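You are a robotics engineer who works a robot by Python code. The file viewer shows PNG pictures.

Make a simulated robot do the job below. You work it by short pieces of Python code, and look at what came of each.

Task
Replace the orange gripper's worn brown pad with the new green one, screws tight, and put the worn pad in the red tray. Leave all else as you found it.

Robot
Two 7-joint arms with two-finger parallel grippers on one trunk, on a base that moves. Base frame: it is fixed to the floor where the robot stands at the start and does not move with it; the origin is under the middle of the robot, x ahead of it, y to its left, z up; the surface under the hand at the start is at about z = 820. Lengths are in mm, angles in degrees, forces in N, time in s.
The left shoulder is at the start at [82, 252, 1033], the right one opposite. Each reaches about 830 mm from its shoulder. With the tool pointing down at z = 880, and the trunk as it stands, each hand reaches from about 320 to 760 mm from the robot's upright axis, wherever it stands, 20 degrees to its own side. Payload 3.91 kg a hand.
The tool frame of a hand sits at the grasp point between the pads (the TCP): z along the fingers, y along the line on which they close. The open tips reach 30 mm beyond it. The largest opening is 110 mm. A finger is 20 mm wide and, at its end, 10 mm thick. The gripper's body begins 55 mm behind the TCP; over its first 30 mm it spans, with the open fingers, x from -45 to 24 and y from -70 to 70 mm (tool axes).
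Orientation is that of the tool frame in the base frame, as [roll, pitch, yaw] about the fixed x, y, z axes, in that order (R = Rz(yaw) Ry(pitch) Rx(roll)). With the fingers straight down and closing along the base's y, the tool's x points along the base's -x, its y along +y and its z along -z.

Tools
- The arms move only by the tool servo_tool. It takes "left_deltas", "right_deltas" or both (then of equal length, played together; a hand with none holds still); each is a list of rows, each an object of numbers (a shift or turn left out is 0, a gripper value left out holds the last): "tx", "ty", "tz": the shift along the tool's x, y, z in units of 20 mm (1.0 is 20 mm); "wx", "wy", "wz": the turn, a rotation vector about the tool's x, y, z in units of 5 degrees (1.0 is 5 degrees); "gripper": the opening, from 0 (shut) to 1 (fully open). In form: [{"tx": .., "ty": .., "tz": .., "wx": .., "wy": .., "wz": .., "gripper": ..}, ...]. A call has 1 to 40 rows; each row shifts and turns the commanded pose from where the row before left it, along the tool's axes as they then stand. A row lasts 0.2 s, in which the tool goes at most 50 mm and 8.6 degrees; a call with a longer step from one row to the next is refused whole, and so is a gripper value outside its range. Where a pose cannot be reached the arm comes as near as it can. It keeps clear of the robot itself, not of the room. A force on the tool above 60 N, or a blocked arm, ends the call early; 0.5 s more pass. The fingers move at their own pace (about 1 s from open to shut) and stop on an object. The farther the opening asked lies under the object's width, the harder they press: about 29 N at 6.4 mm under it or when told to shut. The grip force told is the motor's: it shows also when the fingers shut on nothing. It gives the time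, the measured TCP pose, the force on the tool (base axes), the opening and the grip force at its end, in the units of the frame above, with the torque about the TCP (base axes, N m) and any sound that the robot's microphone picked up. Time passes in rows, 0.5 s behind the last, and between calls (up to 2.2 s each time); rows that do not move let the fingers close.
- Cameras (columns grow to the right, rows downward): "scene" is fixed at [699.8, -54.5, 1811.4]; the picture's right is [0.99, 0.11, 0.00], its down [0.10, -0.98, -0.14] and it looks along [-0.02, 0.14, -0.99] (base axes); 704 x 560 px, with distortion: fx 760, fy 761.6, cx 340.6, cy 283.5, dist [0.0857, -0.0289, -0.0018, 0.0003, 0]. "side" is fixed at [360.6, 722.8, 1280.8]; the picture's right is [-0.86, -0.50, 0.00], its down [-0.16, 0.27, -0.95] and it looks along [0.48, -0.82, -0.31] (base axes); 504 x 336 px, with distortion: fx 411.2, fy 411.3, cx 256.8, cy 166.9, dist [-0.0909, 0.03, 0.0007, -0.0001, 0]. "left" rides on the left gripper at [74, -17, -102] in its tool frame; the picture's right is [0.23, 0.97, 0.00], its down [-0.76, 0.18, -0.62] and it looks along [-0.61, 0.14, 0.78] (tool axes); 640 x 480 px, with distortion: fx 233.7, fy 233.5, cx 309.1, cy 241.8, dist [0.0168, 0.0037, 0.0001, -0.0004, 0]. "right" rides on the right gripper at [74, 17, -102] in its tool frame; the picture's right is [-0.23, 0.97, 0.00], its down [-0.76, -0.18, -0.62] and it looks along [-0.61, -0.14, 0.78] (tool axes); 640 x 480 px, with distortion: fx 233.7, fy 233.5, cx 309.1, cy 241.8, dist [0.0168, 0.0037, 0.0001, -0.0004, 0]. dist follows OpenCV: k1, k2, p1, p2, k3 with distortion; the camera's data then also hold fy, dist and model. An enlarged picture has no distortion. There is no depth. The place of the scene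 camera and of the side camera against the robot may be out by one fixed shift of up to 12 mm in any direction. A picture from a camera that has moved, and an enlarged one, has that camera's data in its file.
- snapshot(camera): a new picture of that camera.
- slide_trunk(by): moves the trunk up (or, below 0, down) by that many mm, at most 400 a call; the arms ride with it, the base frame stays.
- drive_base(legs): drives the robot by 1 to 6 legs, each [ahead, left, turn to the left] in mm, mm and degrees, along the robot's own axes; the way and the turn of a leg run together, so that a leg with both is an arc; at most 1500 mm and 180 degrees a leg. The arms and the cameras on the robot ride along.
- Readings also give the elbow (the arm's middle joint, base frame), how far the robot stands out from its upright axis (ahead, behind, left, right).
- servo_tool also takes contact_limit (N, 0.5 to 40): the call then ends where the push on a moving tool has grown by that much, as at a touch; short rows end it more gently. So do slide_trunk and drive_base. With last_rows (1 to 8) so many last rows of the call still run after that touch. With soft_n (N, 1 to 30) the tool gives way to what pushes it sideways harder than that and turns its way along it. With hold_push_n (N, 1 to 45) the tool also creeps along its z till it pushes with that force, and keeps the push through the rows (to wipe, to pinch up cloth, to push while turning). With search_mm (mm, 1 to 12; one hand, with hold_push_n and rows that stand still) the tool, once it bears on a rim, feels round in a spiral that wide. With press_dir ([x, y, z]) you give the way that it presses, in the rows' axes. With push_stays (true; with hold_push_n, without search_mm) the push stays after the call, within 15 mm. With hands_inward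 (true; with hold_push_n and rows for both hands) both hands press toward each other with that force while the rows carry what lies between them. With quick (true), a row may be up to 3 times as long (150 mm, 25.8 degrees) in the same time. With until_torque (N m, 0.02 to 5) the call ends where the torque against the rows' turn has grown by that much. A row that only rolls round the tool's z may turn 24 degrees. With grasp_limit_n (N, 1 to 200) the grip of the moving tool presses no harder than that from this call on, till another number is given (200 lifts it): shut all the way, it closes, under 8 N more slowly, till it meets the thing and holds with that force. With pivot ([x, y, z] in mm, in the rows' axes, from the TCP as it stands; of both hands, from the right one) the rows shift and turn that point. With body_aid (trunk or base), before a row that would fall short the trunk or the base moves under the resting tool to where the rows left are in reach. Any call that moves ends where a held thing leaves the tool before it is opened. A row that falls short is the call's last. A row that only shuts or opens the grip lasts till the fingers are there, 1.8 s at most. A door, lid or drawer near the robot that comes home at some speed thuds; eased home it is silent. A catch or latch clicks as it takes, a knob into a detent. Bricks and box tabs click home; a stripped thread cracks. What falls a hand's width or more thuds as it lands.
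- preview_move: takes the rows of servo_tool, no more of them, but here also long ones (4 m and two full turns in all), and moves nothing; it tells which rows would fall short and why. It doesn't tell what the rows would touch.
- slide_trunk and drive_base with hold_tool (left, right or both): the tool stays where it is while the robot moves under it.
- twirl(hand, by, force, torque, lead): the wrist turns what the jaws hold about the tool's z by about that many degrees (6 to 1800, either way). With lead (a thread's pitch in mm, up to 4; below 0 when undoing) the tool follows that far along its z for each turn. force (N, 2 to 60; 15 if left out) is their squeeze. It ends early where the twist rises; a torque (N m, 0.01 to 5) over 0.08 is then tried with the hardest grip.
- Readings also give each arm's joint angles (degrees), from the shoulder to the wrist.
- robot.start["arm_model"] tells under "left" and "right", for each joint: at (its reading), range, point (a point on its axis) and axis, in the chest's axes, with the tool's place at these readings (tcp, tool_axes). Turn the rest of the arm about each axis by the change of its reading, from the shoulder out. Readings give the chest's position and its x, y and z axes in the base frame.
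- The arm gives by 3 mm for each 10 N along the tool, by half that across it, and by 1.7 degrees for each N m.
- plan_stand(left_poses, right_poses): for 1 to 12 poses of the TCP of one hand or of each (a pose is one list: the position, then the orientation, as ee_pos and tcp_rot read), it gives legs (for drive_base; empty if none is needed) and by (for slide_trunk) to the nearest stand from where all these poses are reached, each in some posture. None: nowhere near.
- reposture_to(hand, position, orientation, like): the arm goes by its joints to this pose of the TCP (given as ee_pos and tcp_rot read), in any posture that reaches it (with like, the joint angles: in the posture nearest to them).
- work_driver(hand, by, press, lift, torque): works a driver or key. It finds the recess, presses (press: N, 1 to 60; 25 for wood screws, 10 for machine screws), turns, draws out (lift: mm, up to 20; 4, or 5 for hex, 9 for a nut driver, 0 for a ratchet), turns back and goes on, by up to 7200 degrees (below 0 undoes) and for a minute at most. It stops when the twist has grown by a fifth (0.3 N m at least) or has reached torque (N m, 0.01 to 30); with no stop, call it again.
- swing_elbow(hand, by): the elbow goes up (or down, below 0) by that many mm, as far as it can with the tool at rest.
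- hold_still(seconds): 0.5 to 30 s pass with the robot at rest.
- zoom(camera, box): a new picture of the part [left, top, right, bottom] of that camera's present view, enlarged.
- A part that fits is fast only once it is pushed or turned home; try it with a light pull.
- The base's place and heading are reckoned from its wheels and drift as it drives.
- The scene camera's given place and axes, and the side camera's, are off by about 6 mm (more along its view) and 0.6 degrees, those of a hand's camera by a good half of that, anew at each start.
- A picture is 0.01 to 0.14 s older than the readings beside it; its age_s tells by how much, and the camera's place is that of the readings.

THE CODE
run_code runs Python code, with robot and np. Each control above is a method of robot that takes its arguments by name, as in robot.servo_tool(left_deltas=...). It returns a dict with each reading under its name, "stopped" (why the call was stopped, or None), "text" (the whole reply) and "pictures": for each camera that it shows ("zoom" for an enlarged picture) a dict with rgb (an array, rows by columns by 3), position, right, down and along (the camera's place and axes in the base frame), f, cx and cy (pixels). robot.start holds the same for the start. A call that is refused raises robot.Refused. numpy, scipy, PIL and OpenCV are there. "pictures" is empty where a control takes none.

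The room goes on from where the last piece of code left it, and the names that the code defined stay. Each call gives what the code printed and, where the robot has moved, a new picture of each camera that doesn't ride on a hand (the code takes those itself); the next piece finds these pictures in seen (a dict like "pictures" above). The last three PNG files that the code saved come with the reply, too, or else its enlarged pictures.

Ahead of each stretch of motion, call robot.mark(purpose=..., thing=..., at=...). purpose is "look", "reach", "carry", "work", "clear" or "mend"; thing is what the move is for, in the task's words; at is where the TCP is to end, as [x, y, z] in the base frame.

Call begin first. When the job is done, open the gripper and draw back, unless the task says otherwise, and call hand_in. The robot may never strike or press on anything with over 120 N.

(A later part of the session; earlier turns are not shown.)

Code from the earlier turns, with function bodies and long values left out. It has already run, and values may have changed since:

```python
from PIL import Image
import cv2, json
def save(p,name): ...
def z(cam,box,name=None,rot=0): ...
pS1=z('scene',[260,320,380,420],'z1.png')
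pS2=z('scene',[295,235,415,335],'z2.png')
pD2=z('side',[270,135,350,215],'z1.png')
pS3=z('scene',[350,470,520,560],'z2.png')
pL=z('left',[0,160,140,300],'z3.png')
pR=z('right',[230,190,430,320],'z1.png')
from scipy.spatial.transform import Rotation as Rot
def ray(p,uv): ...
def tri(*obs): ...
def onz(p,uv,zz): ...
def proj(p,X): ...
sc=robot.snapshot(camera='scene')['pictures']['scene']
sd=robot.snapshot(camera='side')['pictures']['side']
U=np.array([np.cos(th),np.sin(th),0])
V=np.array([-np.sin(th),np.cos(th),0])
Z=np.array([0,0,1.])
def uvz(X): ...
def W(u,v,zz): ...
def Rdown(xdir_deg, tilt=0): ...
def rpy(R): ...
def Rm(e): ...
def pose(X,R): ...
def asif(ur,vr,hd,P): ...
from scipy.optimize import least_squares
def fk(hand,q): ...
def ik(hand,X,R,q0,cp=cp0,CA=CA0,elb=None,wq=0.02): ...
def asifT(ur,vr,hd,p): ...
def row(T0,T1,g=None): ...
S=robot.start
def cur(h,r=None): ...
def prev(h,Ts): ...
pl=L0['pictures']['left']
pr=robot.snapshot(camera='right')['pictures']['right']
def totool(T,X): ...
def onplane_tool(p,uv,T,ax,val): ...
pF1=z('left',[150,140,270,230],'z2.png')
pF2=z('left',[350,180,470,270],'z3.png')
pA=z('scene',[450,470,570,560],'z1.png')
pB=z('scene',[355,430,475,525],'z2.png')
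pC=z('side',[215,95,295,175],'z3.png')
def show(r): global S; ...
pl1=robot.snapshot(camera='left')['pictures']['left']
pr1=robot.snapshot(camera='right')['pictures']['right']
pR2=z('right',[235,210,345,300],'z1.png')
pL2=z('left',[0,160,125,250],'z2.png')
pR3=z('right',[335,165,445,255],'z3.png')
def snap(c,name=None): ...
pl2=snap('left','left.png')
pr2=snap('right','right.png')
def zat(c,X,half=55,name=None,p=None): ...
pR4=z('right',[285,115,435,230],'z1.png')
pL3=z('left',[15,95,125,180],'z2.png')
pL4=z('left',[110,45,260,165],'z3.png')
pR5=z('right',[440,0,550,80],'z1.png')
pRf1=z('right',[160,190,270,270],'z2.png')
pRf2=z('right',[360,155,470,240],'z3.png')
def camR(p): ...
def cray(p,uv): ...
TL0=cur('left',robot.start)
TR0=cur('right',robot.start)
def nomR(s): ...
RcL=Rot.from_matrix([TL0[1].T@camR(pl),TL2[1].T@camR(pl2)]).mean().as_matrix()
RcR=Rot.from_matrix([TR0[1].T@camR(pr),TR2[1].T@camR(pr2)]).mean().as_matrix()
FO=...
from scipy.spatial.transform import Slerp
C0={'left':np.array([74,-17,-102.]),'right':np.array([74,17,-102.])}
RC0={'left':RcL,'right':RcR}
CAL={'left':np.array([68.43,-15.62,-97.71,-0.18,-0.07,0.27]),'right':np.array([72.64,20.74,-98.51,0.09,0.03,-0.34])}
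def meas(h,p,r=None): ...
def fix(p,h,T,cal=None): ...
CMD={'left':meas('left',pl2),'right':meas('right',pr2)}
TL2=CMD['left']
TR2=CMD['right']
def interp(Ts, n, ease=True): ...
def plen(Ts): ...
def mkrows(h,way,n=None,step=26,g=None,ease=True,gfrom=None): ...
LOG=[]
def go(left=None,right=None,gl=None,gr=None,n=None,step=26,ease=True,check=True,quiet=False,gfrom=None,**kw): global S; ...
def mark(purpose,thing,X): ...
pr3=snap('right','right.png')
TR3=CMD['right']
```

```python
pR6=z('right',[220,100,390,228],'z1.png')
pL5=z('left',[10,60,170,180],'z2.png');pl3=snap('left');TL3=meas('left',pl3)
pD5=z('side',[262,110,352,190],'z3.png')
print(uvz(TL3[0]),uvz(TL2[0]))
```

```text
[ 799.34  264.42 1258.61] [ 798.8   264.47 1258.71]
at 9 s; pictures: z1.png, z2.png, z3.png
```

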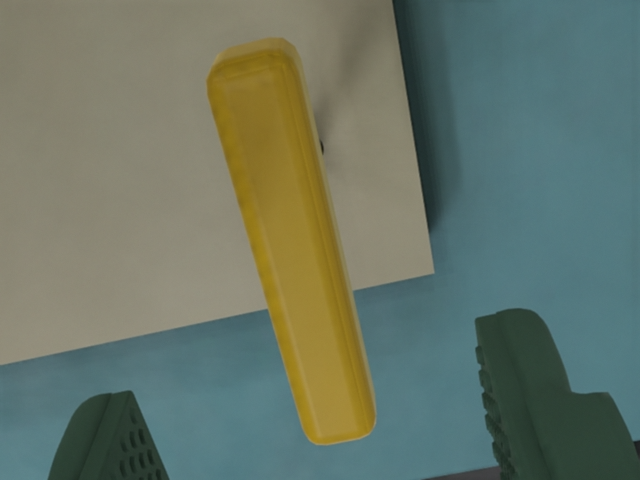

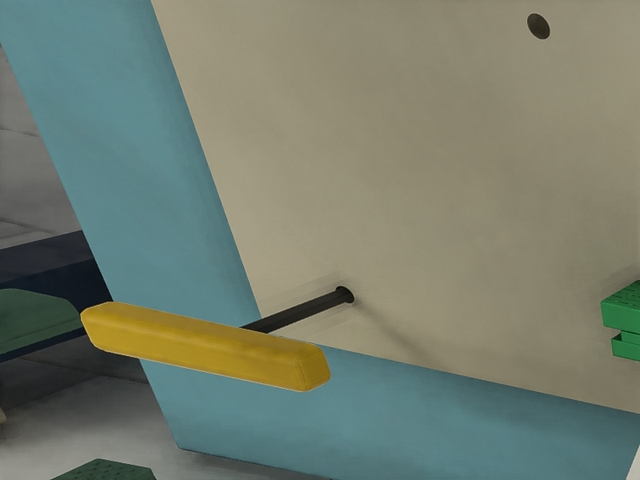

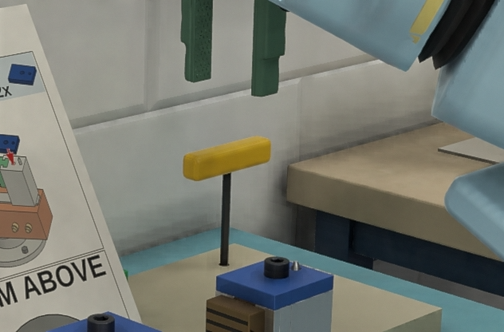

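```python
POSE={}  # name -> (hand,T,group)
POSE['L0']=('left',meas('left',pl,robot.start),0);POSE['R0']=('right',meas('right',pr,robot.start),0)
def frompic(h,p):
    R=camR(p)@RC0[h].T;return np.array(p['position'])-R@C0[h],R
POSE['L1']=('left',frompic('left',pl1),0);POSE['R1']=('right',frompic('right',pr1),0)
POSE['L2']=('left',((TL2[0]+TL3[0])/2,TL2[1]),1);POSE['R2']=('right',TR2,1)
POSE['R3']=('right',((TR3[0]+meas('right',pr3)[0])/2,TR3[1]),1)
OBS=[]
def ob(pose,p,sig=1.5,**kw):
    for k,uv in kw.items(): OBS.append((pose,p,k,uv,sig))
ob('scene',pS3,h1=(186,384),h2=(118,549));ob('scene',pB,bNL=(155,393))
ob('scene',pS1,A=(304,324),c1=(261,168),c2=(454,252),c3=(358,474),c4=(164,391),pinA=(273,399));ob('scene',pS2,B=(369,199),d1=(319,63),d2=(507,144),d3=(414,359),d4=(225,278))
ob('scene',pB,shB=(149,193));ob('scene',pA,shT=(584,526))
ob('side',pD2,A=(264.5,157),B=(88.5,213),c1=(262,193),c2=(205,172),c4=(321,173),keyhole=(212.5,160),bFR=(220,139),pinA=(283,157));ob('side',pC,shT=(243,66));ob('side',pD5,keyhole=(224.5,264))
ob('R0',pR,h1=(298.5,294),h2=(240.5,290.5),bNL=(339,270),bNR=(47,252),c1=(608,266),c4=(528,255),shB=(380,241))
ob('L0',pL,h2=(141,184),c3=(261,289),c4=(255,213))
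ob('R1',pR2,h1=(487,164.5),h2=(404,158.5),keyhole=(213,313),bNL=(544,127),bNR=(131,98),bFR=(148,340),bFL=(500,361),shB=(602,88))
ob('R1',pR3,A=(300,346),c1=(363,303),c2=(335,375),c3=(238,369),c4=(261,294),shB=(70,328))
ob('L1',pL2,h1=(536,171),h2=(403,116.5),keyhole=(111,244),bNL=(617,148))
ob('R2',pR4,h1=(394.5,101.5),h2=(306.5,121),keyhole=(154.5,368),bNL=(449,34),bNR=(26,127),bFR=(100,416),bFL=(448,352))
ob('R2',pRf2,bFL=(183,251));ob('R2',pR5,A=(306,176),c1=(417,39),c2=(369,256),c3=(175,305),c4=(206,96))
ob('L2',pL3,keyhole=(468,220));ob('L2',pL4,h1=(295,123),h2=(174,91),bNL=(363,59),shB=(463,41));ob('L2',pL5,h2=(538,26),keyhole=(345,294))
ob('R3',pR6,bFR=(435,274));ob('R3',pr3,0.7,h2=(109.5,36.5),bNR=(184.5,204.5))
# tool-fixed points: (pose, picture, uv, pose of the hand seen, point in its tool frame, sigma mm)
TOBS=[]
for h,ps in (('left','L0'),('right','R2')):
    for p,uv,(sx,sy) in FO[h]: TOBS.append((ps,p,uv,ps,np.array([10*sx,55*sy,30.]),0.6))
TOBS+=[('R3',pR6,(132,390),'R3',np.array([10,-28,30.]),0.6),('R3',pR6,(475,319),'R3',np.array([10,28,30.]),0.6),
       ('side',pD5,(197.5,79),'R3',np.array([0,32.5,30.]),1.0),('side',pD5,(264.5,94),'R3',np.array([0,-32.5,30.]),1.0)]
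FIXED={'scene':sc,'side':sd}
def rv(x): return Rot.from_rotvec(np.radians(x)).as_matrix()
def BA(verbose=True,sp=0.5,sr=0.07):
    global CAL,PT,PO,FC,BAx
    pn=list(POSE);names=sorted(set(o[2] for o in OBS));ip={k:27+6*i for i,k in enumerate(pn)};o0=27+6*len(pn);ix={k:o0+3*i for i,k in enumerate(names)}
    cr=[cray(o[1],o[3]) for o in OBS];ctr=[cray(o[1],o[2]) for o in TOBS]
    def unpack(x):
        po={};cams={}
        for k in pn:
            h,T,g=POSE[k];X=T[0]+x[ip[k]:ip[k]+3];R=rv(x[ip[k]+3:ip[k]+6])@T[1]
            if g==0: G=rv([0,0,x[26]]);X=G@X+[x[24],x[25],0];R=G@R
            po[k]=(X,R);c=x[0:6] if h=='left' else x[6:12]
            cams[k]=(X+R@(C0[h]+c[:3]),R@rv(c[3:])@RC0[h])
        for k,i in (('scene',12),('side',18)): cams[k]=(FIXED[k]['position']+x[i:i+3],rv(x[i+3:i+6])@camR(FIXED[k]))
        return po,cams
    def f(x):
        po,cams=unpack(x);e=[]
        for o,d in zip(OBS,cr):
            C,R=cams[o[0]];v=R.T@(x[ix[o[2]]:ix[o[2]]+3]-C);e.append((v[:2]/v[2]-d[:2]/d[2])*o[1]['f']/o[4])
        for o,d in zip(TOBS,ctr):
            C,R=cams[o[0]];T=po[o[3]];v=R.T@(T[0]+T[1]@o[4]-C);e.append((v[:2]/v[2]-d[:2]/d[2])*v[2]/o[5])
        e.append(x[:27]/np.array([3,3,3,.35,.35,.35]*2+[12,12,12,.7,.7,.7]*2+[8,8,.6]))
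        e.append(x[27:o0]/np.array([sp]*3*1+[sr]*3).reshape(1,6).repeat(len(pn),0).ravel())
        return np.concatenate(e)
    x=np.zeros(o0+3*len(names));po,cams=unpack(x)
    for k in names:
        A_=np.zeros((3,3));b=np.zeros(3)
        for o,d in zip(OBS,cr):
            if o[2]==k: C,R=cams[o[0]];dd=R@d;M=np.eye(3)-np.outer(dd,dd);A_+=M;b+=M@C
        A_[2,2]+=1e-4;b[2]+=1e-4*990
        x[ix[k]:ix[k]+3]=np.linalg.solve(A_,b)
    s=least_squares(f,x,loss='soft_l1',f_scale=2,max_nfev=40);x=s.x;BAx=x
    cov=np.linalg.pinv(s.jac.T@s.jac);sd_=np.sqrt(np.diag(cov))
    PO,FC=unpack(x);PT={k:x[ix[k]:ix[k]+3] for k in names}
    CAL={'left':np.r_[C0['left']+x[:3],x[3:6]],'right':np.r_[C0['right']+x[6:9],x[9:12]]}
    if verbose:
        print('cal',CAL,'sd',sd_[:12]);print('scene',x[12:18],'side',x[18:24],'drift',x[24:27])
        for k in names: print(k,uvz(PT[k]).round(2),sd_[ix[k]:ix[k]+3].round(2))
        for i,o in enumerate(OBS):
            e=s.fun[2*i:2*i+2]
            if np.abs(e).max()>2: print('  big',o[0],o[2],o[3],e*o[4])
        print('tool res',[tuple((s.fun[2*len(OBS)+2*i:2*len(OBS)+2*i+2]*o[5]).round(1).tolist()) for i,o in enumerate(TOBS)])
        print('pose',{k:x[ip[k]:ip[k]+6].round(2).tolist() for k in pn})
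def cam(pose,p):
    q=dict(p);q['position']=FC[pose][0];q['right'],q['down'],q['along']=FC[pose][1].T;return q
BA()
```

```text
cal {'left': array([ 68.7 , -14.67, -98.11,   0.11,  -0.04,   0.5 ]), 'right': array([ 73.55,  20.41, -98.83,  -0.15,  -0.23,  -0.19])} sd [0.58 0.49 0.68 0.12 0.16 0.15 0.48 0.42 0.65 0.1  0.11 0.13]
scene [  7.45   2.86 -12.94  -0.11   0.05  -0.42] side [-2.96  3.06 -5.42  0.02 -0.09  0.6 ] drift [-1.27 -2.38  0.25]
A [656.51 160.2  994.56] [0.97 0.83 1.03]
B [657.85 283.87 995.34] [1.24 1.11 1.45]
bFL [983.69  61.26 849.28] [2.93 0.96 3.81]
bFR [ 980.87 -177.71  849.8 ] [0.71 0.87 1.53]
bNL [783.51  62.99 849.7 ] [0.9  0.76 1.27]
bNR [ 781.58 -176.3   847.67] [0.86 0.8  1.43]
c1 [637.23 184.05 986.41] [1.02 0.88 1.05]
c2 [676.67 183.55 986.78] [1.01 0.84 1.08]
c3 [676.24 138.63 986.62] [0.92 0.79 0.91]
c4 [636.81 138.7  985.94] [0.93 0.83 0.88]
d1 [ 648.15  278.77 1136.44] [1.4  1.   0.19]
d2 [677.26 311.19 954.21] [1.34 1.17 0.22]
d3 [677.42 258.67 997.41] [1.2  0.97 0.13]
d4 [630.83 274.09 877.89] [1.37 1.3  0.18]
h1 [813.15  32.92 849.97] [0.88 0.76 1.29]
h2 [812.55 -16.95 849.95] [0.82 0.69 1.06]
keyhole [ 951.63 -133.42  849.74] [1.03 1.13 1.41]
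pinA [656.42 145.32 991.29] [0.97 0.85 1.26]
shB [769.14  98.09 825.97] [0.99 0.82 1.53]
shT [ 918.58   97.13 1084.03] [1.48 1.39 1.69]
  big R0 c4 (528, 255) [2.24 6.01]
tool res [(0.1, -0.1), (0.3, 0.3), (0.1, -0.4), (-0.3, 0.5), (0.0, -0.1), (0.7, 0.7), (-0.3, -0.1), (-0.2, -0.4), (0.4, -0.1), (-0.5, -0.2), (0.5, -0.1), (-0.9, -0.5)]
pose {'L0': [-0.2, -0.07, -0.06, -0.01, 0.0, -0.02], 'R0': [0.41, 0.06, 0.46, 0.02, -0.07, -0.02], 'L1': [0.04, 0.19, -0.1, 0.04, 0.0, 0.02], 'R1': [-0.24, -0.19, -0.19, -0.03, 0.04, 0.01], 'L2': [-0.04, -0.21, 0.06, -0.03, 0.01, -0.01], 'R2': [-0.01, 0.1, 0.05, 0.01, 0.01, 0.01], 'R3': [0.05, 0.11, -0.14, 0.0, -0.01, -0.0]}
at 9 s; pictures: none, as the robot has not moved
```

```python
OBS=[o for o in OBS if o[2] not in('d1','d2','d3','d4') and not(o[0]=='R0' and o[2]=='c4')]
def ymask(p):
    hsv=cv2.cvtColor(p['rgb'],cv2.COLOR_RGB2HSV);m=((hsv[...,0]>15)&(hsv[...,0]<35)&(hsv[...,1]>130)&(hsv[...,2]>50)).astype(np.uint8)
    n,l,st,_=cv2.connectedComponentsWithStats(m);return (l==1+np.argmax(st[1:,4])).astype(np.uint8)
def contour(m,n=120):
    c=max(cv2.findContours(m,cv2.RETR_EXTERNAL,cv2.CHAIN_APPROX_NONE)[0],key=len)[:,0,:].astype(float)
    c=c[np.linspace(0,len(c)-1,n).astype(int)];H,Wd=m.shape
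    return c[(c[:,0]>1)&(c[:,1]>1)&(c[:,0]<Wd-2)&(c[:,1]<H-2)]
def rays(p,uvs):
    d=np.c_[(uvs[:,0]-p['cx'])/p['f'],(uvs[:,1]-p['cy'])/p['f'],np.ones(len(uvs))]@np.array([p['right'],p['down'],p['along']])
    return np.array(p['position']),d/np.linalg.norm(d,axis=1)[:,None]
def sdray(o,d,c,R,hs,r):
    o=R.T@(o-c);d=d@R;t0=-(d@o);lo=t0-80;hi=t0+80
    def sdf(t):
        q=np.abs(o+d*t[:,None])-(hs-r);return np.linalg.norm(np.maximum(q,0),axis=1)+np.minimum(q.max(1),0)-r
    for i in range(45):
        a=lo+(hi-lo)*0.382;b=lo+(hi-lo)*0.618;m=sdf(a)<sdf(b);hi=np.where(m,b,hi);lo=np.where(m,lo,a)
    return sdf((lo+hi)/2)
RT=np.column_stack([U,V,Z])
views=[(cam('R3',pR6),1.0),(cam('R2',pR4),0.4),(cam('L2',pL3),0.5),(cam('side',pD5),0.6)]
data=[(rays(p,contour(ymask(p))),w) for p,w in views]
def f(x):
    R=RT@rv(x[3:6]);return np.concatenate([w*sdray(o,d,W(*x[:3]),R,x[6:9],x[9]) for (o,d),w in data])
s=least_squares(f,[952,-134,938,0,0,0,8,40,9,3],loss='soft_l1',f_scale=0.3,diff_step=None,x_scale=1);print(s.x,np.std(s.fun));KH=s.x
for (o,d),w in data: e=sdray(o,d,W(*KH[:3]),RT@rv(KH[3:6]),KH[6:9],KH[9]);print(e.mean().round(2),e.std().round(2))
print('R3 pose',uvz(PO['R3'][0]),uvz(CMD['right'][0]),uvz(np.degrees(Rot.from_matrix(PO['R3'][1]@CMD['right'][1].T).as_rotvec())))
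```

```text
[ 950.95 -132.7   935.01   -0.07    2.15   -0.43    8.36   41.8     8.94    4.47] 0.204996825153805
0.01 0.14
-0.19 0.47
0.27 0.47
-0.09 0.29
R3 pose [ 953.87 -136.39 1019.29] [ 954. -136. 1020.] [ 0.01 -0.   -0.  ]
at 9 s; pictures: none, as the robot has not moved
```

```python
KEYG=(W(951.3,-132.6,940.5),Rdown(89.7))
mark('reach','hex key',KEYG[0])
r=go(right=[(W(951.3,-132.6,975),Rdown(89.7)),KEYG],gr=34,step=16,quiet=True)
print(r['stopped'],r['right_contact_force'])
if r['stopped'] is None:
    r=robot.servo_tool(right_deltas=[dict(gripper=0.0),{},{}]);show(r)
pr4=snap('right','right.png');TR4=CMD['right'];print(uvz(meas('right',pr4)[0]))
pD6=z('side',[262,110,352,190],'z3.png')
pR7=z('right',[230,120,400,270],'z1.png')
```

```text
right meas-cmd [ 1.12 -0.43 -0.1 ] [-0.2  0.1  0.2]
None [0.5, -0.8, -0.3]
left uvz [ 799.36  264.85 1258.  ] xdir -179.7 z [ 0.  0. -1.] F [ 0.5  0.1 -0.5] Tq [-0.01, -0.03, 0.0] gap 109.8 0.1 q [140.6, 33.5, -82.2, 79.8, -70.1, 115.6, -127.5] elb [ 609.  462. 1305.]
right uvz [ 950.98 -132.43  941.1 ] xdir 89.9 z [-0. -0. -1.] F [ 0.9 -0.7 -0.6] Tq [-0.02, -0.02, 0.01] gap 17.4 29.5 q [119.4, 16.2, -113.5, 51.1, -71.6, 77.1, -58.0] elb [ 678. -269. 1190.]
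t 11.6 stopped None chest [ 334.2   51.2 1177.4] [0.8779, -0.2651, -0.3988] base [296.5, -40.0, -17.0] [-433.0, 82.0]
["right joints allow a turn about the tool's z of: [240.0, -110.0]", 'stands out: [710.0, 280.0, 483.0, 397.0]']
[ 951.37 -132.4   940.36]
at 12 s; pictures: scene, side, right.png, z3.png, z1.png
```

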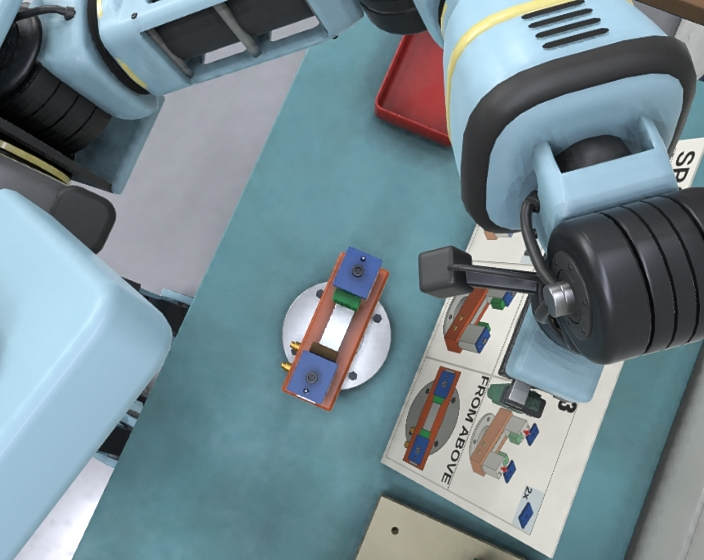

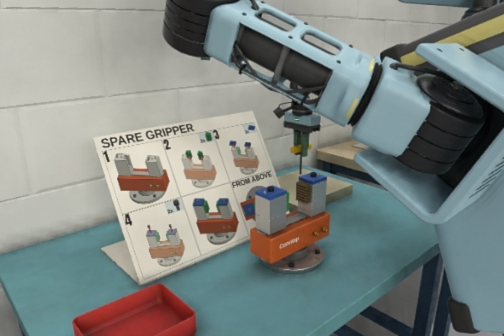

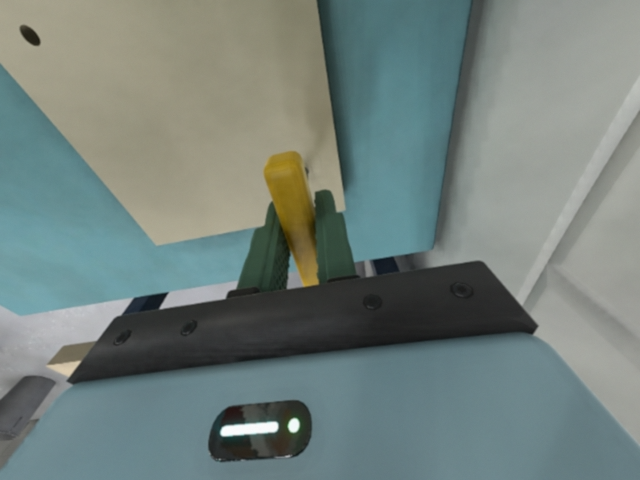

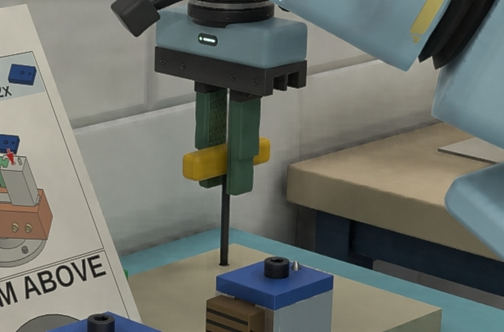

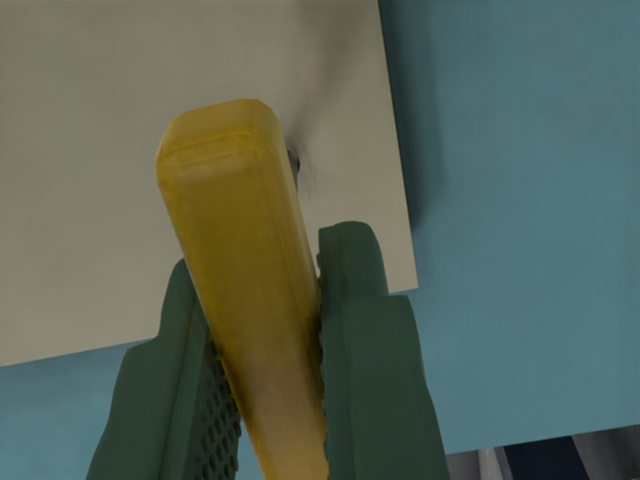

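```python
POSE['R4']=('right',TR4,1)
ob('R4',pR7,bFR=(418,288));ob('R4',pr4,0.7,h2=(30,35.5),bNR=(157,245))
mark('carry','hex key',W(656.5,160.2,1135))
r=go(right=[(W(951.3,-132.6,1000),Rdown(89.7)),(W(915,-105,1070),Rdown(90)),(W(800,10,1140),Rdown(90)),(W(656.5,160.2,1135),Rdown(90))],
     left=[(W(680,420,1235),Rdown(180)),(W(670,430,1215),Rdown(180))],gl=60,n=22)
if r:
    pl5=snap('left','left.png');pr5=snap('right','right.png');TL5=CMD['left'];TR5=CMD['right']
    pD7=z('side',[275,105,365,195],'z3.png')
```

```text
left uvz [ 756.11  322.8  1248.  ] xdir -179.7 z [-0.  0. -1.] F [ 0.6 -0.1 -0.4] Tq [0.05, 0.01, 0.02] gap 59.5 0.1 q [149.4, 46.8, -93.9, 93.3, -63.1, 110.6, -129.4] elb [ 553.  526. 1316.]
right uvz [ 890.81  -79.69 1086.1 ] xdir 89.9 z [-0.  0. -1.] F [ 0.8 -1.  -0.4] Tq [0.06, 0.02, -0.05] gap 0.1 22.8 q [135.5, 18.7, -110.3, 69.3, -65.8, 86.3, -43.7] elb [ 655. -280. 1287.]
t 14.0 stopped stopped in row 10 (right hand): the held thing left the tool; the commanded pose is now the measured one chest [ 335.8   47.5 1179. ] [0.8791, -0.2649, -0.3963] base [296.6, -40.2, -17.0] [-430.0, 84.0]
["left joints allow a turn about the tool's z of: [40.0, -310.0]", "right joints allow a turn about the tool's z of: [230.0, -130.0]", 'stands out: [650.0, 280.0, 542.0, 413.0]', 'heard: thud', 'stopped in row 10 (right hand): the held thing left the tool; the commanded pose is now the measured one']
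left meas-cmd [  86.11 -107.2    33.  ] [0.2 0.  0.3]
right meas-cmd [ 234.31 -239.89  -48.9 ] [ 0.   0.2 -0.1]
at 15 s; pictures: scene, side, left.png, right.png, z3.png
```

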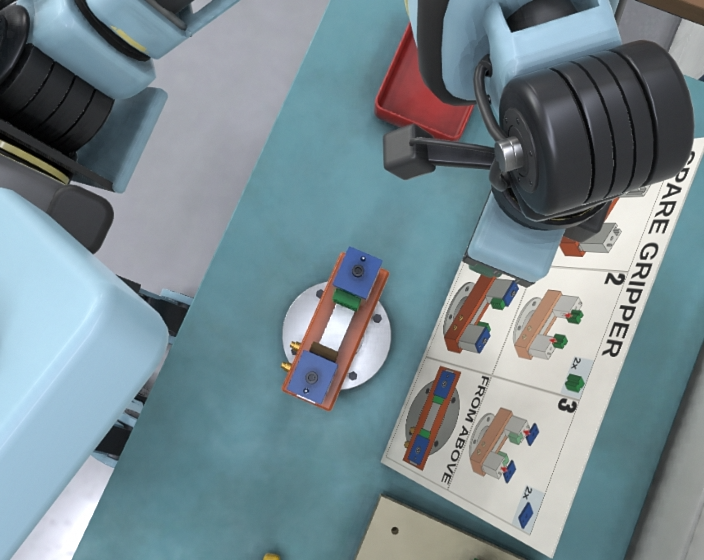

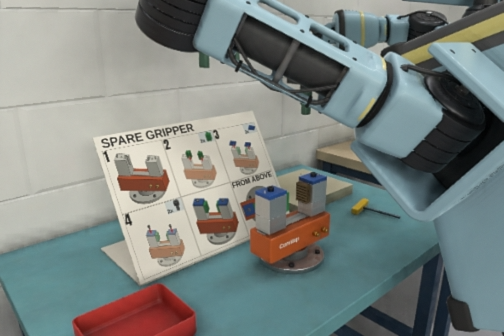

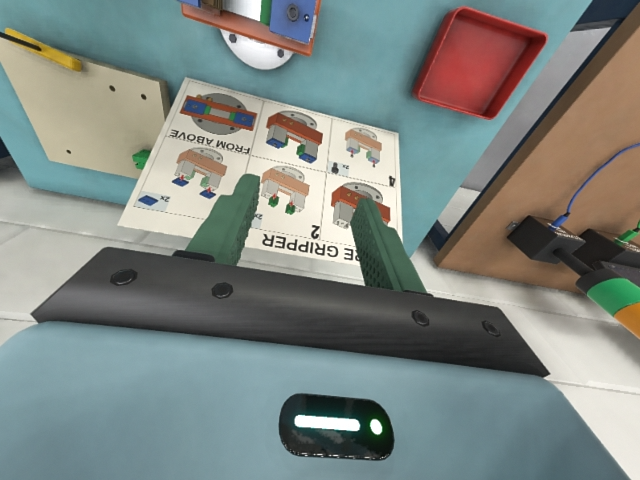

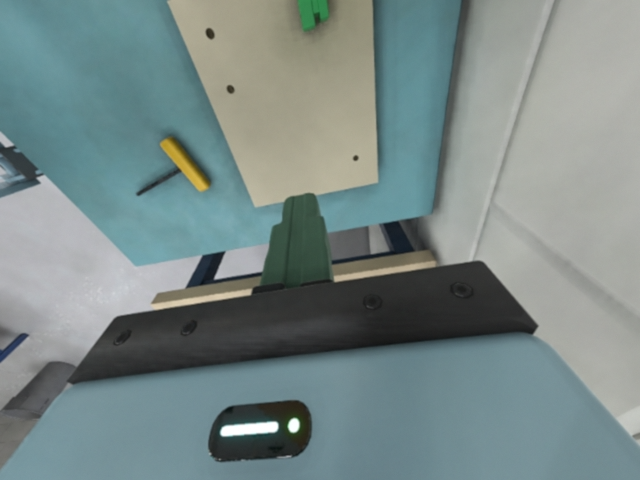

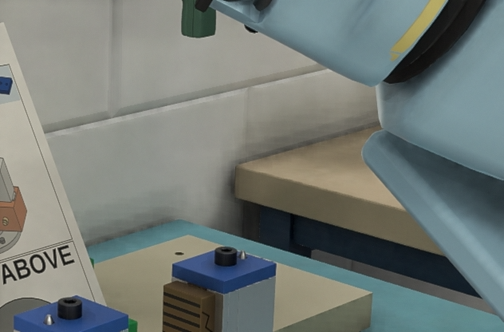

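```python
CMD['left']=meas('left',pl5);CMD['right']=meas('right',pr5);TL5=CMD['left'];TR5=CMD['right']
print(uvz(TL5[0]),uvz(TR5[0]))
pR8=z('right',[115,115,235,210],'z1.png')
pD8=z('side',[330,175,420,235],'z2.png')
pL6=z('left',[0,10,120,100],'z3.png')
```

```text
[ 754.66  323.42 1248.19] [ 890.95  -78.39 1085.54]
at 15 s; pictures: z1.png, z2.png, z3.png
```

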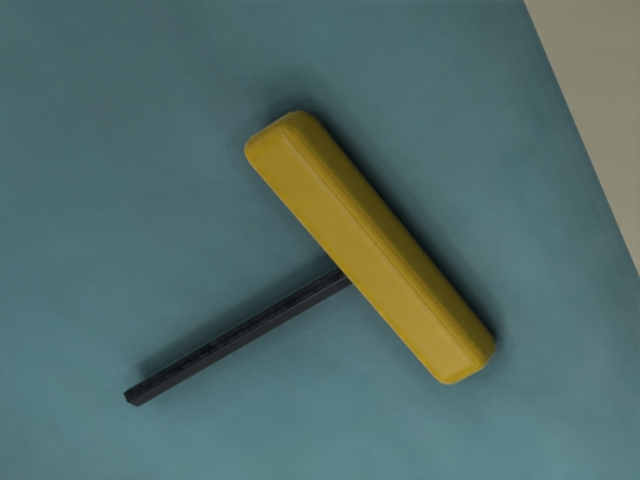

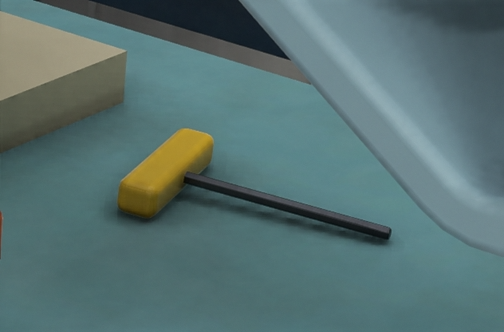

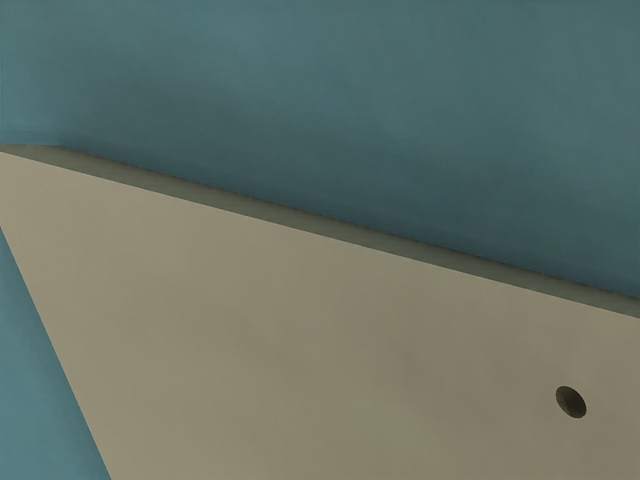

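```python
pR9=z('right',[260,0,370,80],'z1.png')
pR10=z('right',[280,135,390,220],'z2.png')
pL7=z('left',[50,70,190,180],'z3.png')
```

```text
at 15 s; pictures: z1.png, z2.png, z3.png
```

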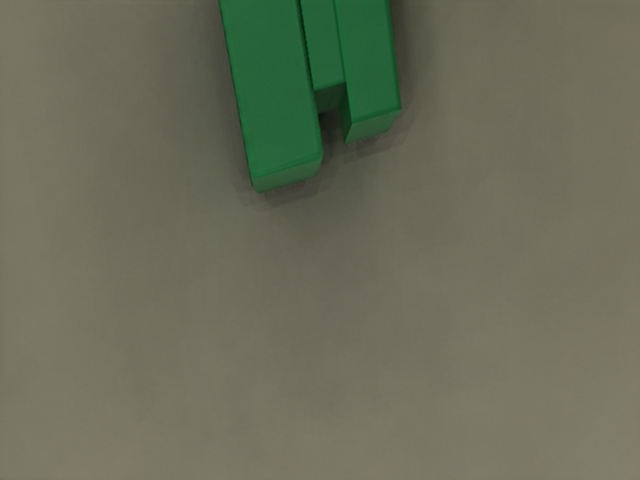

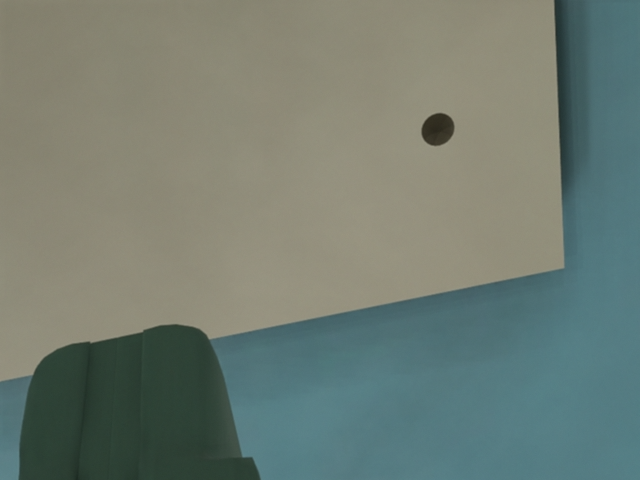

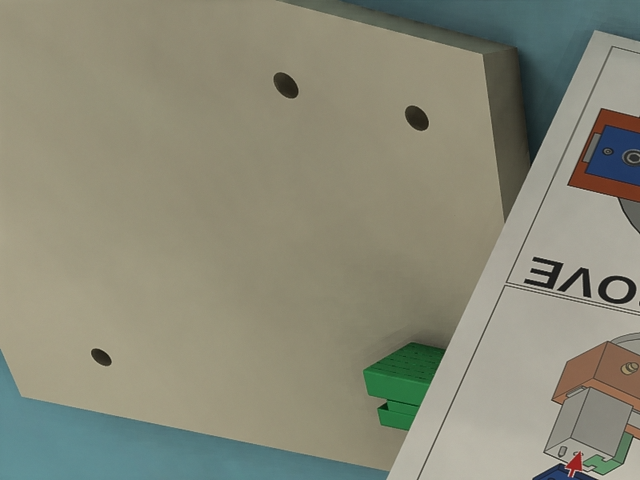

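```python
POSE['R5']=('right',TR5,1);POSE['L5']=('left',TL5,1)
ob('R5',pR10,keyhole=(438,129),bFR=(565,268));ob('R5',pr5,0.7,h1=(210.5,33.5),h2=(231,89.5),bNR=(255,207));ob('R5',pR8,ktip=(131,398))
ob('side',pD8,ktip=(389,233),bNR=(127,50))
ob('L5',pL7,h1=(417,118),h2=(286,85),keyhole=(101,357),bFR=(22,397),bNL=(482,54),shB=(595,30));ob('L5',pL6,h2=(571,402))
BA()
views=[(cam('R5',pR8),1.0),(cam('side',pD8),0.8)]
data=[(rays(p,contour(ymask(p))),w) for p,w in views]
def f(x):
    R=RT@rv([0,0,x[5]])@rv([0,x[4],0]);return np.concatenate([w*sdray(o,d,W(*x[:3]),R,x[6:9],x[9]) for (o,d),w in data]+[[x[3]]])
s=least_squares(f,[700,-130,829,0,0,15,9,40,9,3],loss='soft_l1',f_scale=0.3);print(s.x,np.std(s.fun));KH2=s.x
print('len',np.linalg.norm(W(*KH2[:3])-PT['ktip']),uvz(PT['ktip'])-KH2[:3])
Image.fromarray(pl5['rgb'][0:120,0:160]).resize((800,600),Image.BICUBIC).save('z1.png')
c=cam('L5',pl5)
for zz in (830,860,900): print(uvz(onz(c,(6,31),zz)),uvz(onz(c,(80,65),zz)))
```

```text
cal {'left': array([ 68.64, -14.68, -98.18,   0.07,  -0.01,   0.56]), 'right': array([ 73.43,  20.39, -98.95,  -0.14,  -0.17,  -0.21])} sd [0.56 0.45 0.67 0.1  0.14 0.13 0.46 0.39 0.6  0.09 0.09 0.12]
scene [  7.1    2.52 -12.4   -0.07   0.05  -0.38] side [-4.32  4.73 -3.62  0.1  -0.08  0.62] drift [-1.29 -3.36  0.34]
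A [656.16 160.3  994.52] [0.82 0.68 0.98]
B [657.45 284.08 995.44] [1.11 0.93 1.36]
bFL [983.69  61.7  848.35] [2.87 0.78 3.73]
bFR [ 980.27 -177.42  849.72] [0.49 0.73 1.26]
bNL [783.33  63.17 849.19] [0.67 0.58 1.09]
bNR [ 781.06 -176.04  848.32] [0.65 0.61 1.02]
c1 [636.84 184.16 986.26] [0.87 0.72 0.98]
c2 [676.32 183.69 986.7 ] [0.86 0.68 1.02]
c3 [675.92 138.74 986.55] [0.77 0.63 0.85]
c4 [636.5  138.82 986.13] [0.78 0.69 0.82]
h1 [813.08  33.03 849.14] [0.63 0.55 0.99]
h2 [812.46 -16.78 849.33] [0.56 0.51 0.81]
keyhole [ 950.87 -132.56  849.62] [0.54 0.69 1.15]
ktip [ 590.39 -119.79  824.84] [1.26 0.95 1.47]
pinA [656.09 145.41 991.26] [0.83 0.71 1.22]
shB [768.96  98.32 825.17] [0.76 0.62 1.3 ]
shT [ 918.43   97.32 1084.14] [1.3  1.3  1.54]
tool res [(0.1, -0.1), (0.3, 0.4), (0.1, -0.5), (-0.3, 0.4), (0.1, -0.1), (0.7, 0.7), (-0.3, -0.1), (-0.3, -0.4), (0.5, -0.2), (-0.5, -0.2), (0.7, -0.2), (-0.8, -0.6)]
pose {'L0': [-0.12, -0.07, -0.01, -0.01, 0.0, -0.01], 'R0': [0.24, -0.04, 0.25, 0.0, -0.05, -0.01], 'L1': [0.08, 0.23, -0.12, 0.05, -0.0, 0.03], 'R1': [-0.2, -0.14, -0.1, -0.02, 0.04, -0.01], 'L2': [0.06, -0.23, -0.04, -0.01, -0.0, 0.01], 'R2': [0.08, 0.13, -0.0, 0.02, -0.0, 0.01], 'R3': [-0.17, 0.17, -0.34, -0.0, 0.01, -0.02], 'R4': [0.21, -0.01, 0.12, 0.01, 0.01, 0.04], 'R5': [0.01, -0.07, 0.18, -0.01, -0.02, -0.02], 'L5': [-0.2, 0.01, 0.08, -0.03, 0.02, -0.05]}
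[ 702.41 -103.35  826.98   -0.      0.14   12.14   25.4    63.72   -0.    -10.06] 4.390101048396358e-09
len 113.2330793343873 [-112.01  -16.43   -2.13]
[ 775.55 -163.89  830.  ] [793.79 -71.49 830.  ]
[ 770.34 -136.47  860.  ] [787.52 -49.44 860.  ]
[763.39 -99.9  900.  ] [779.16 -20.03 900.  ]
at 15 s; pictures: z1.png
```

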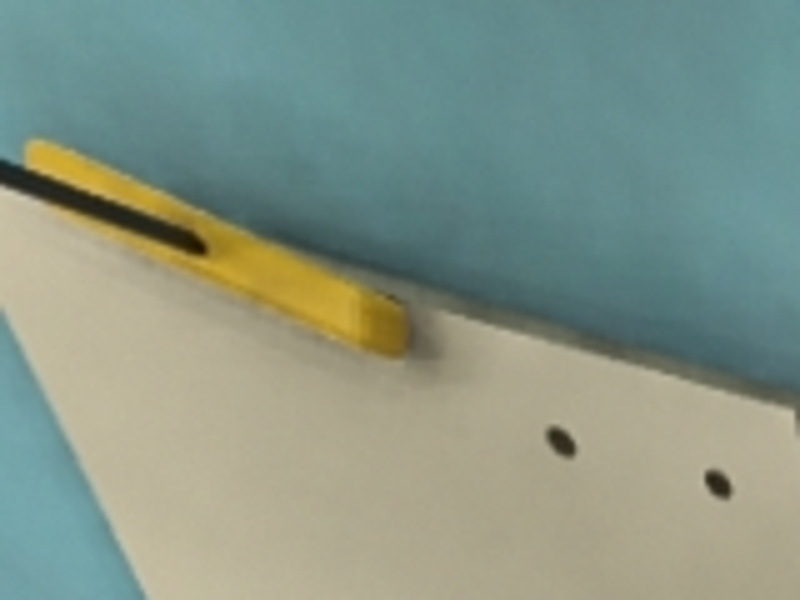

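```python
def f(x):
    R=RT@rv([0,0,x[3]])@rv([0,-3.0,0]);return np.concatenate([w*sdray(o,d,W(*x[:3]),R,np.array([x[4],x[5],9.0]),x[6]) for (o,d),w in data])
s=least_squares(f,[700,-104,829,8,9,40,3],bounds=([680,-130,820,-10,6,35,1],[720,-80,840,30,12,45,6]),loss='soft_l1',f_scale=0.3);print(s.x,np.std(s.fun));KH2=s.x
d=uvz(PT['ktip'])-KH2[:3];print(np.linalg.norm(d),np.degrees(np.arctan2(-d[1],-d[0])),np.degrees(np.arcsin(d[2]/np.linalg.norm(d))))
c=cam('R5',pR8);print(uvz(onz(c,(347,277),828.5)),uvz(onz(c,(131,398),823.5)))
# table height from board foot
c=cam('side',pD8);print('board foot',uvz(c['position']))
yaw=KH2[3]
Rk=Rdown(90+yaw)
Hc=W(*KH2[:3])
pick=(Hc-22*Rk[:,0]+np.array([0,0,852.5-Hc[2]]),Rk)
Rh=Rot.from_rotvec(-np.pi/2*V).as_matrix()@Rdown(90);print(np.array([uvz(Rh[:,i]) for i in range(3)]))
hole=PT['keyhole']
ins=(hole+np.array([0,0,113+6])-22*Rh[:,0]-23*Rh[:,2],Rh)
def up(T,dz,du=0,dv=0): return (T[0]+W(du,dv,dz),T[1])
mid=(W(800,-140,980),Rot.from_rotvec(-np.pi/4*V).as_matrix()@Rdown(90))
seq=[up(pick,70),pick,up(pick,40),mid,up(ins,20),up(ins,-33),up(ins,-33,-30),(W(900,-140,1000),mid[1]),up(KEYG,50),KEYG]
print(prev('right',seq)['text'])
cp1=np.array(S['chest position']);CA1=np.array(S['chest axes']).T;q=np.array(S['right_joint angles'])
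for T in seq:
    q,e,pts=ik('right',T[0],T[1],q,cp1,CA1);print(uvz(T[0]).round(0),q.round(0),round(e,1),uvz(pts[3]).round(0),uvz(pts[5]).round(0))
```

```text
[698.81 -94.13 828.36  13.7    9.25  41.78   5.2 ] 0.7204463785546125
111.47025741939594 13.313188197692988 -1.808893468885133
[685.83 -98.02 828.5 ] [ 588.92 -120.46  823.5 ]
board foot [ 126.6   800.13 1277.18]
[[ 0.  1.  0.]
 [ 0. -0.  1.]
 [ 1. -0. -0.]]
right hand would fall short: row 5, 6, 7, 8 (row 5: joint 5 at its end (1 is at the shoulder); short by 81.0 mm and 28.0 degrees; another posture of the arm reaches the last pose; with body_aid the robot looks for a place from which the rows are in reach)
[ 704. -116.  922.] [ 128.   39. -118.  122.  -90.   68.  -23.] 0.0 [ 626. -391. 1227.] [ 704. -116. 1112.]
[ 704. -116.  852.] [ 120.   36. -122.  118.  -99.   63.  -21.] 0.0 [ 639. -380. 1188.] [ 704. -116. 1042.]
[ 704. -116.  892.] [ 125.   38. -120.  120.  -94.   66.  -22.] 0.0 [ 632. -387. 1210.] [ 704. -116. 1082.]
[ 800. -140.  980.] [ 124.   47. -114.  131. -142.   74.    7.] 0.0 [ 601. -428. 1205.] [ 666. -140. 1114.]
[ 928. -155.  989.] [ 135.   15. -147.  107. -164.   81.   52.] 57.0 [ 668. -272. 1269.] [ 746.  -96. 1028.]
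[ 928. -155.  936.] [ 128.   12. -147.  101. -164.   83.   53.] 66.3 [ 681. -257. 1227.] [749. -86. 979.]
[ 898. -155.  936.] [ 128.   12. -147.  107. -164.   89.   55.] 67.0 [ 680. -258. 1230.] [718. -83. 978.]
[ 900. -140. 1000.] [ 149.   25. -146.  110. -130.   41.   18.] 0.0 [ 621. -327. 1333.] [ 766. -140. 1134.]
[ 951. -133.  990.] [ 123.   17. -111.   53.  -72.   82.  -57.] 0.0 [ 679. -274. 1215.] [ 951. -133. 1180.]
[ 951. -133.  940.] [ 119.   17. -112.   52.  -73.   77.  -57.] 0.0 [ 682. -272. 1189.] [ 951. -133. 1130.]
at 15 s; pictures: scene, side
```

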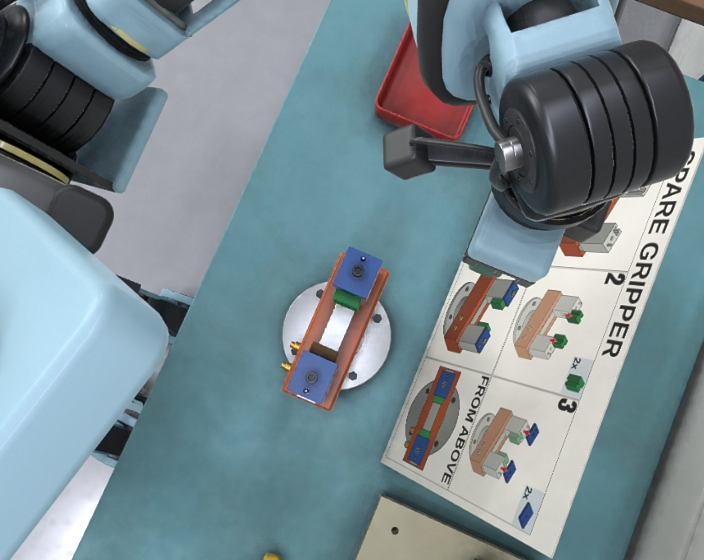

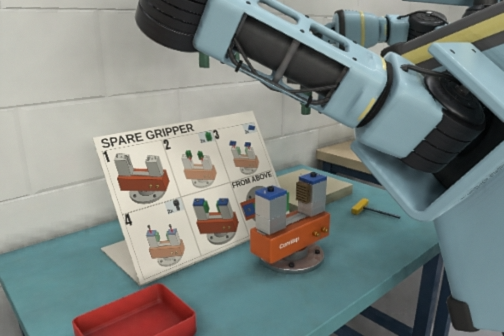

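```python
yaw=13.4
def rotW(axis,deg): return Rot.from_rotvec(np.radians(deg)*np.array(axis)).as_matrix()
for al in (35,45):
    Rp_=Rdown(180+yaw,-al)   # wrist leans to +u
    print('pick axes',np.array([uvz(Rp_[:,i]) for i in range(3)]))
    Hc=W(698.8,-94.3,828.8)
    pick=(Hc-21*Rp_[:,2],Rp_)
    slope=2.7
    Ri=Rdown(180,90-al-slope)
    ins=(hole+np.array([0,0,112+6])-21*Ri[:,2],Ri)
    seq=[(pick[0]-60*Rp_[:,2]+W(-20,0,30),Rp_),pick,up(pick,40),(W(800,-120,1000),Rdown(185,0)),up(ins,20),up(ins,-33),(up(ins,-33)[0]-30*Ri[:,2]+W(0,0,20),Ri),up(KEYG,60),KEYG]
    print(prev('right',seq)['text'])
    q=np.array(S['right_joint angles'])
    for T in seq:
        q,e,pts=ik('right',T[0],T[1],q,cp1,CA1);print(uvz(T[0]).round(0),q.round(0),round(e,1),uvz(pts[3]).round(0),uvz(pts[5]).round(0))
```

```text
pick axes [[-0.8  -0.19  0.57]
 [-0.23  0.97  0.  ]
 [-0.56 -0.13 -0.82]]
every row is in reach
[724. -84. 925.] [ 113.   24. -105.   87.  -63.   98. -131.] 0.0 [ 672. -311. 1160.] [ 830.  -58. 1081.]
[711. -92. 846.] [ 106.   24. -109.   86.  -69.   92. -134.] 0.0 [ 668. -310. 1119.] [ 817.  -66. 1002.]
[711. -92. 886.] [ 110.   25. -107.   89.  -66.   94. -131.] 0.0 [ 668. -318. 1141.] [ 817.  -66. 1042.]
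[ 800. -120. 1000.] [ 124.   37. -100.  101.  -83.   85. -122.] 0.0 [ 636. -380. 1215.] [ 800. -120. 1190.]
[ 934. -133. 1000.] [ 114.   40. -100.  105. -145.   65.  -98.] 0.0 [ 630. -395. 1167.] [ 784. -133. 1117.]
[ 934. -133.  947.] [ 108.   39. -102.  103. -152.   62.  -94.] 0.0 [ 631. -390. 1139.] [ 784. -133. 1064.]
[ 911. -133.  986.] [ 112.   42. -100.  110. -148.   67.  -95.] 0.0 [ 623. -403. 1159.] [ 760. -133. 1102.]
[ 951. -133. 1000.] [ 109.   18.  -74.   53. -102.   98.  -56.] 0.0 [ 681. -277. 1152.] [ 951. -133. 1190.]
[ 951. -133.  940.] [ 104.   18.  -76.   52. -104.   93.  -57.] 0.0 [ 678. -276. 1122.] [ 951. -133. 1130.]
pick axes [[-0.69 -0.16  0.71]
 [-0.23  0.97  0.  ]
 [-0.69 -0.16 -0.71]]
every row is in reach
[735. -81. 916.] [ 108.   19. -104.   74.  -60.  107. -136.] 0.0 [ 679. -281. 1135.] [ 865.  -50. 1050.]
[713. -91. 844.] [ 102.   19. -107.   75.  -65.  101. -138.] 0.0 [ 671. -286. 1098.] [844. -60. 978.]
[713. -91. 884.] [ 106.   21. -105.   79.  -62.  103. -135.] 0.0 [ 673. -296. 1120.] [ 844.  -60. 1018.]
[ 800. -120. 1000.] [ 121.   37.  -96.  101.  -85.   87. -121.] 0.0 [ 637. -382. 1203.] [ 800. -120. 1190.]
[ 937. -133. 1003.] [ 116.   38.  -98.   99. -129.   66. -108.] 0.0 [ 636. -386. 1178.] [ 809. -133. 1144.]
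[ 937. -133.  950.] [ 111.   38. -100.   98. -135.   63. -104.] 0.0 [ 638. -382. 1152.] [ 809. -133. 1091.]
[ 917. -133.  992.] [ 115.   40.  -98.  104. -132.   67. -104.] 0.0 [ 630. -394. 1173.] [ 789. -133. 1133.]
[ 951. -133. 1000.] [111.  18. -81.  53. -97.  96. -56.] 0.0 [ 681. -279. 1164.] [ 951. -133. 1190.]
[ 951. -133.  940.] [106.  18. -82.  52. -99.  90. -56.] 0.0 [ 679. -278. 1134.] [ 951. -133. 1130.]
at 15 s; pictures: scene, side
```

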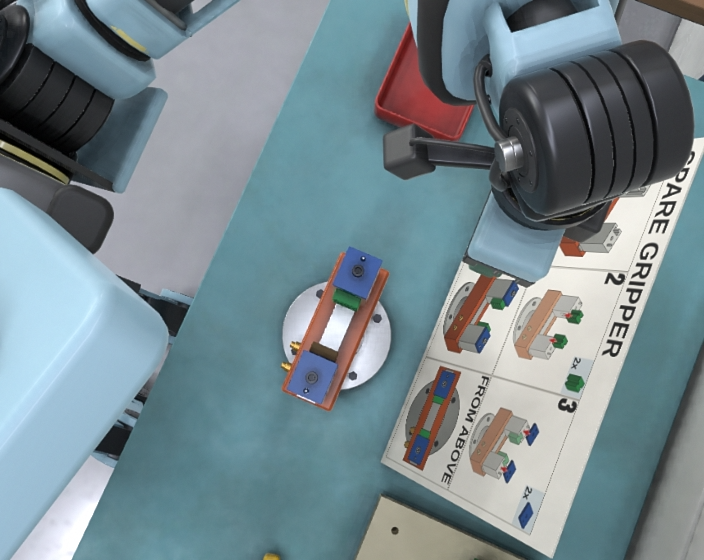

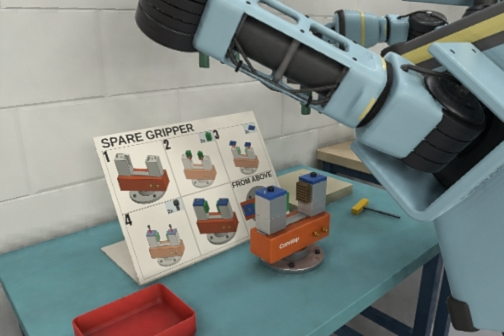

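```python
al=38
Rp_=Rdown(180+yaw,-al)
Hc=W(698.8,-94.3,829)
pick=(Hc-25.2*Rp_[:,2]+4*Rp_[:,0],Rp_);print(uvz(pick[0]))
mark('mend','hex key',pick[0])
pre=(pick[0]-25*Rp_[:,2]+W(0,0,20),Rp_)
r=go(right=[pre],gr=106,step=30)
if r:
    pr6=snap('right','right.png');TR6=CMD['right'];print(uvz(meas('right',pr6)[0]),uvz(TR6[0]))
    pD9=z('side',[315,155,425,235],'z3.png')
    pR11=z('right',[170,40,430,250],'z1.png')
```

```text
[710.83 -91.43 851.32]
left uvz [ 753.55  325.67 1247.9 ] xdir -179.7 z [-0.  0. -1.] F [ 0.3 -0.1 -0.3] Tq [0.0, -0.02, -0.01] gap 59.5 0.0 q [149.8, 46.8, -93.7, 93.1, -63.0, 110.9, -129.4] elb [ 552.  526. 1315.]
right uvz [725.13 -87.66 889.3 ] xdir -167.1 z [-0.59 -0.14 -0.79] F [-1.1 -0.4  0.4] Tq [0.01, -0.02, 0.02] gap 105.8 0.0 q [108.9, 22.6, -105.9, 82.3, -64.8, 98.7, -134.4] elb [ 669. -301. 1138.]
t 18.7 stopped None chest [ 333.5   50.4 1178.3] [0.8782, -0.2652, -0.3979] base [296.5, -40.0, -17.0] [-430.0, 84.0]
["right joints allow a turn about the tool's z of: [320.0, -40.0]", 'stands out: [603.0, 280.0, 544.0, 428.0]']
right meas-cmd [-0.67  0.21 -1.72] [-0.24 -0.36 -0.25]
[725.1  -87.38 888.92] [725.8  -87.87 891.02]
at 19 s; pictures: scene, side, right.png, z3.png, z1.png
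```

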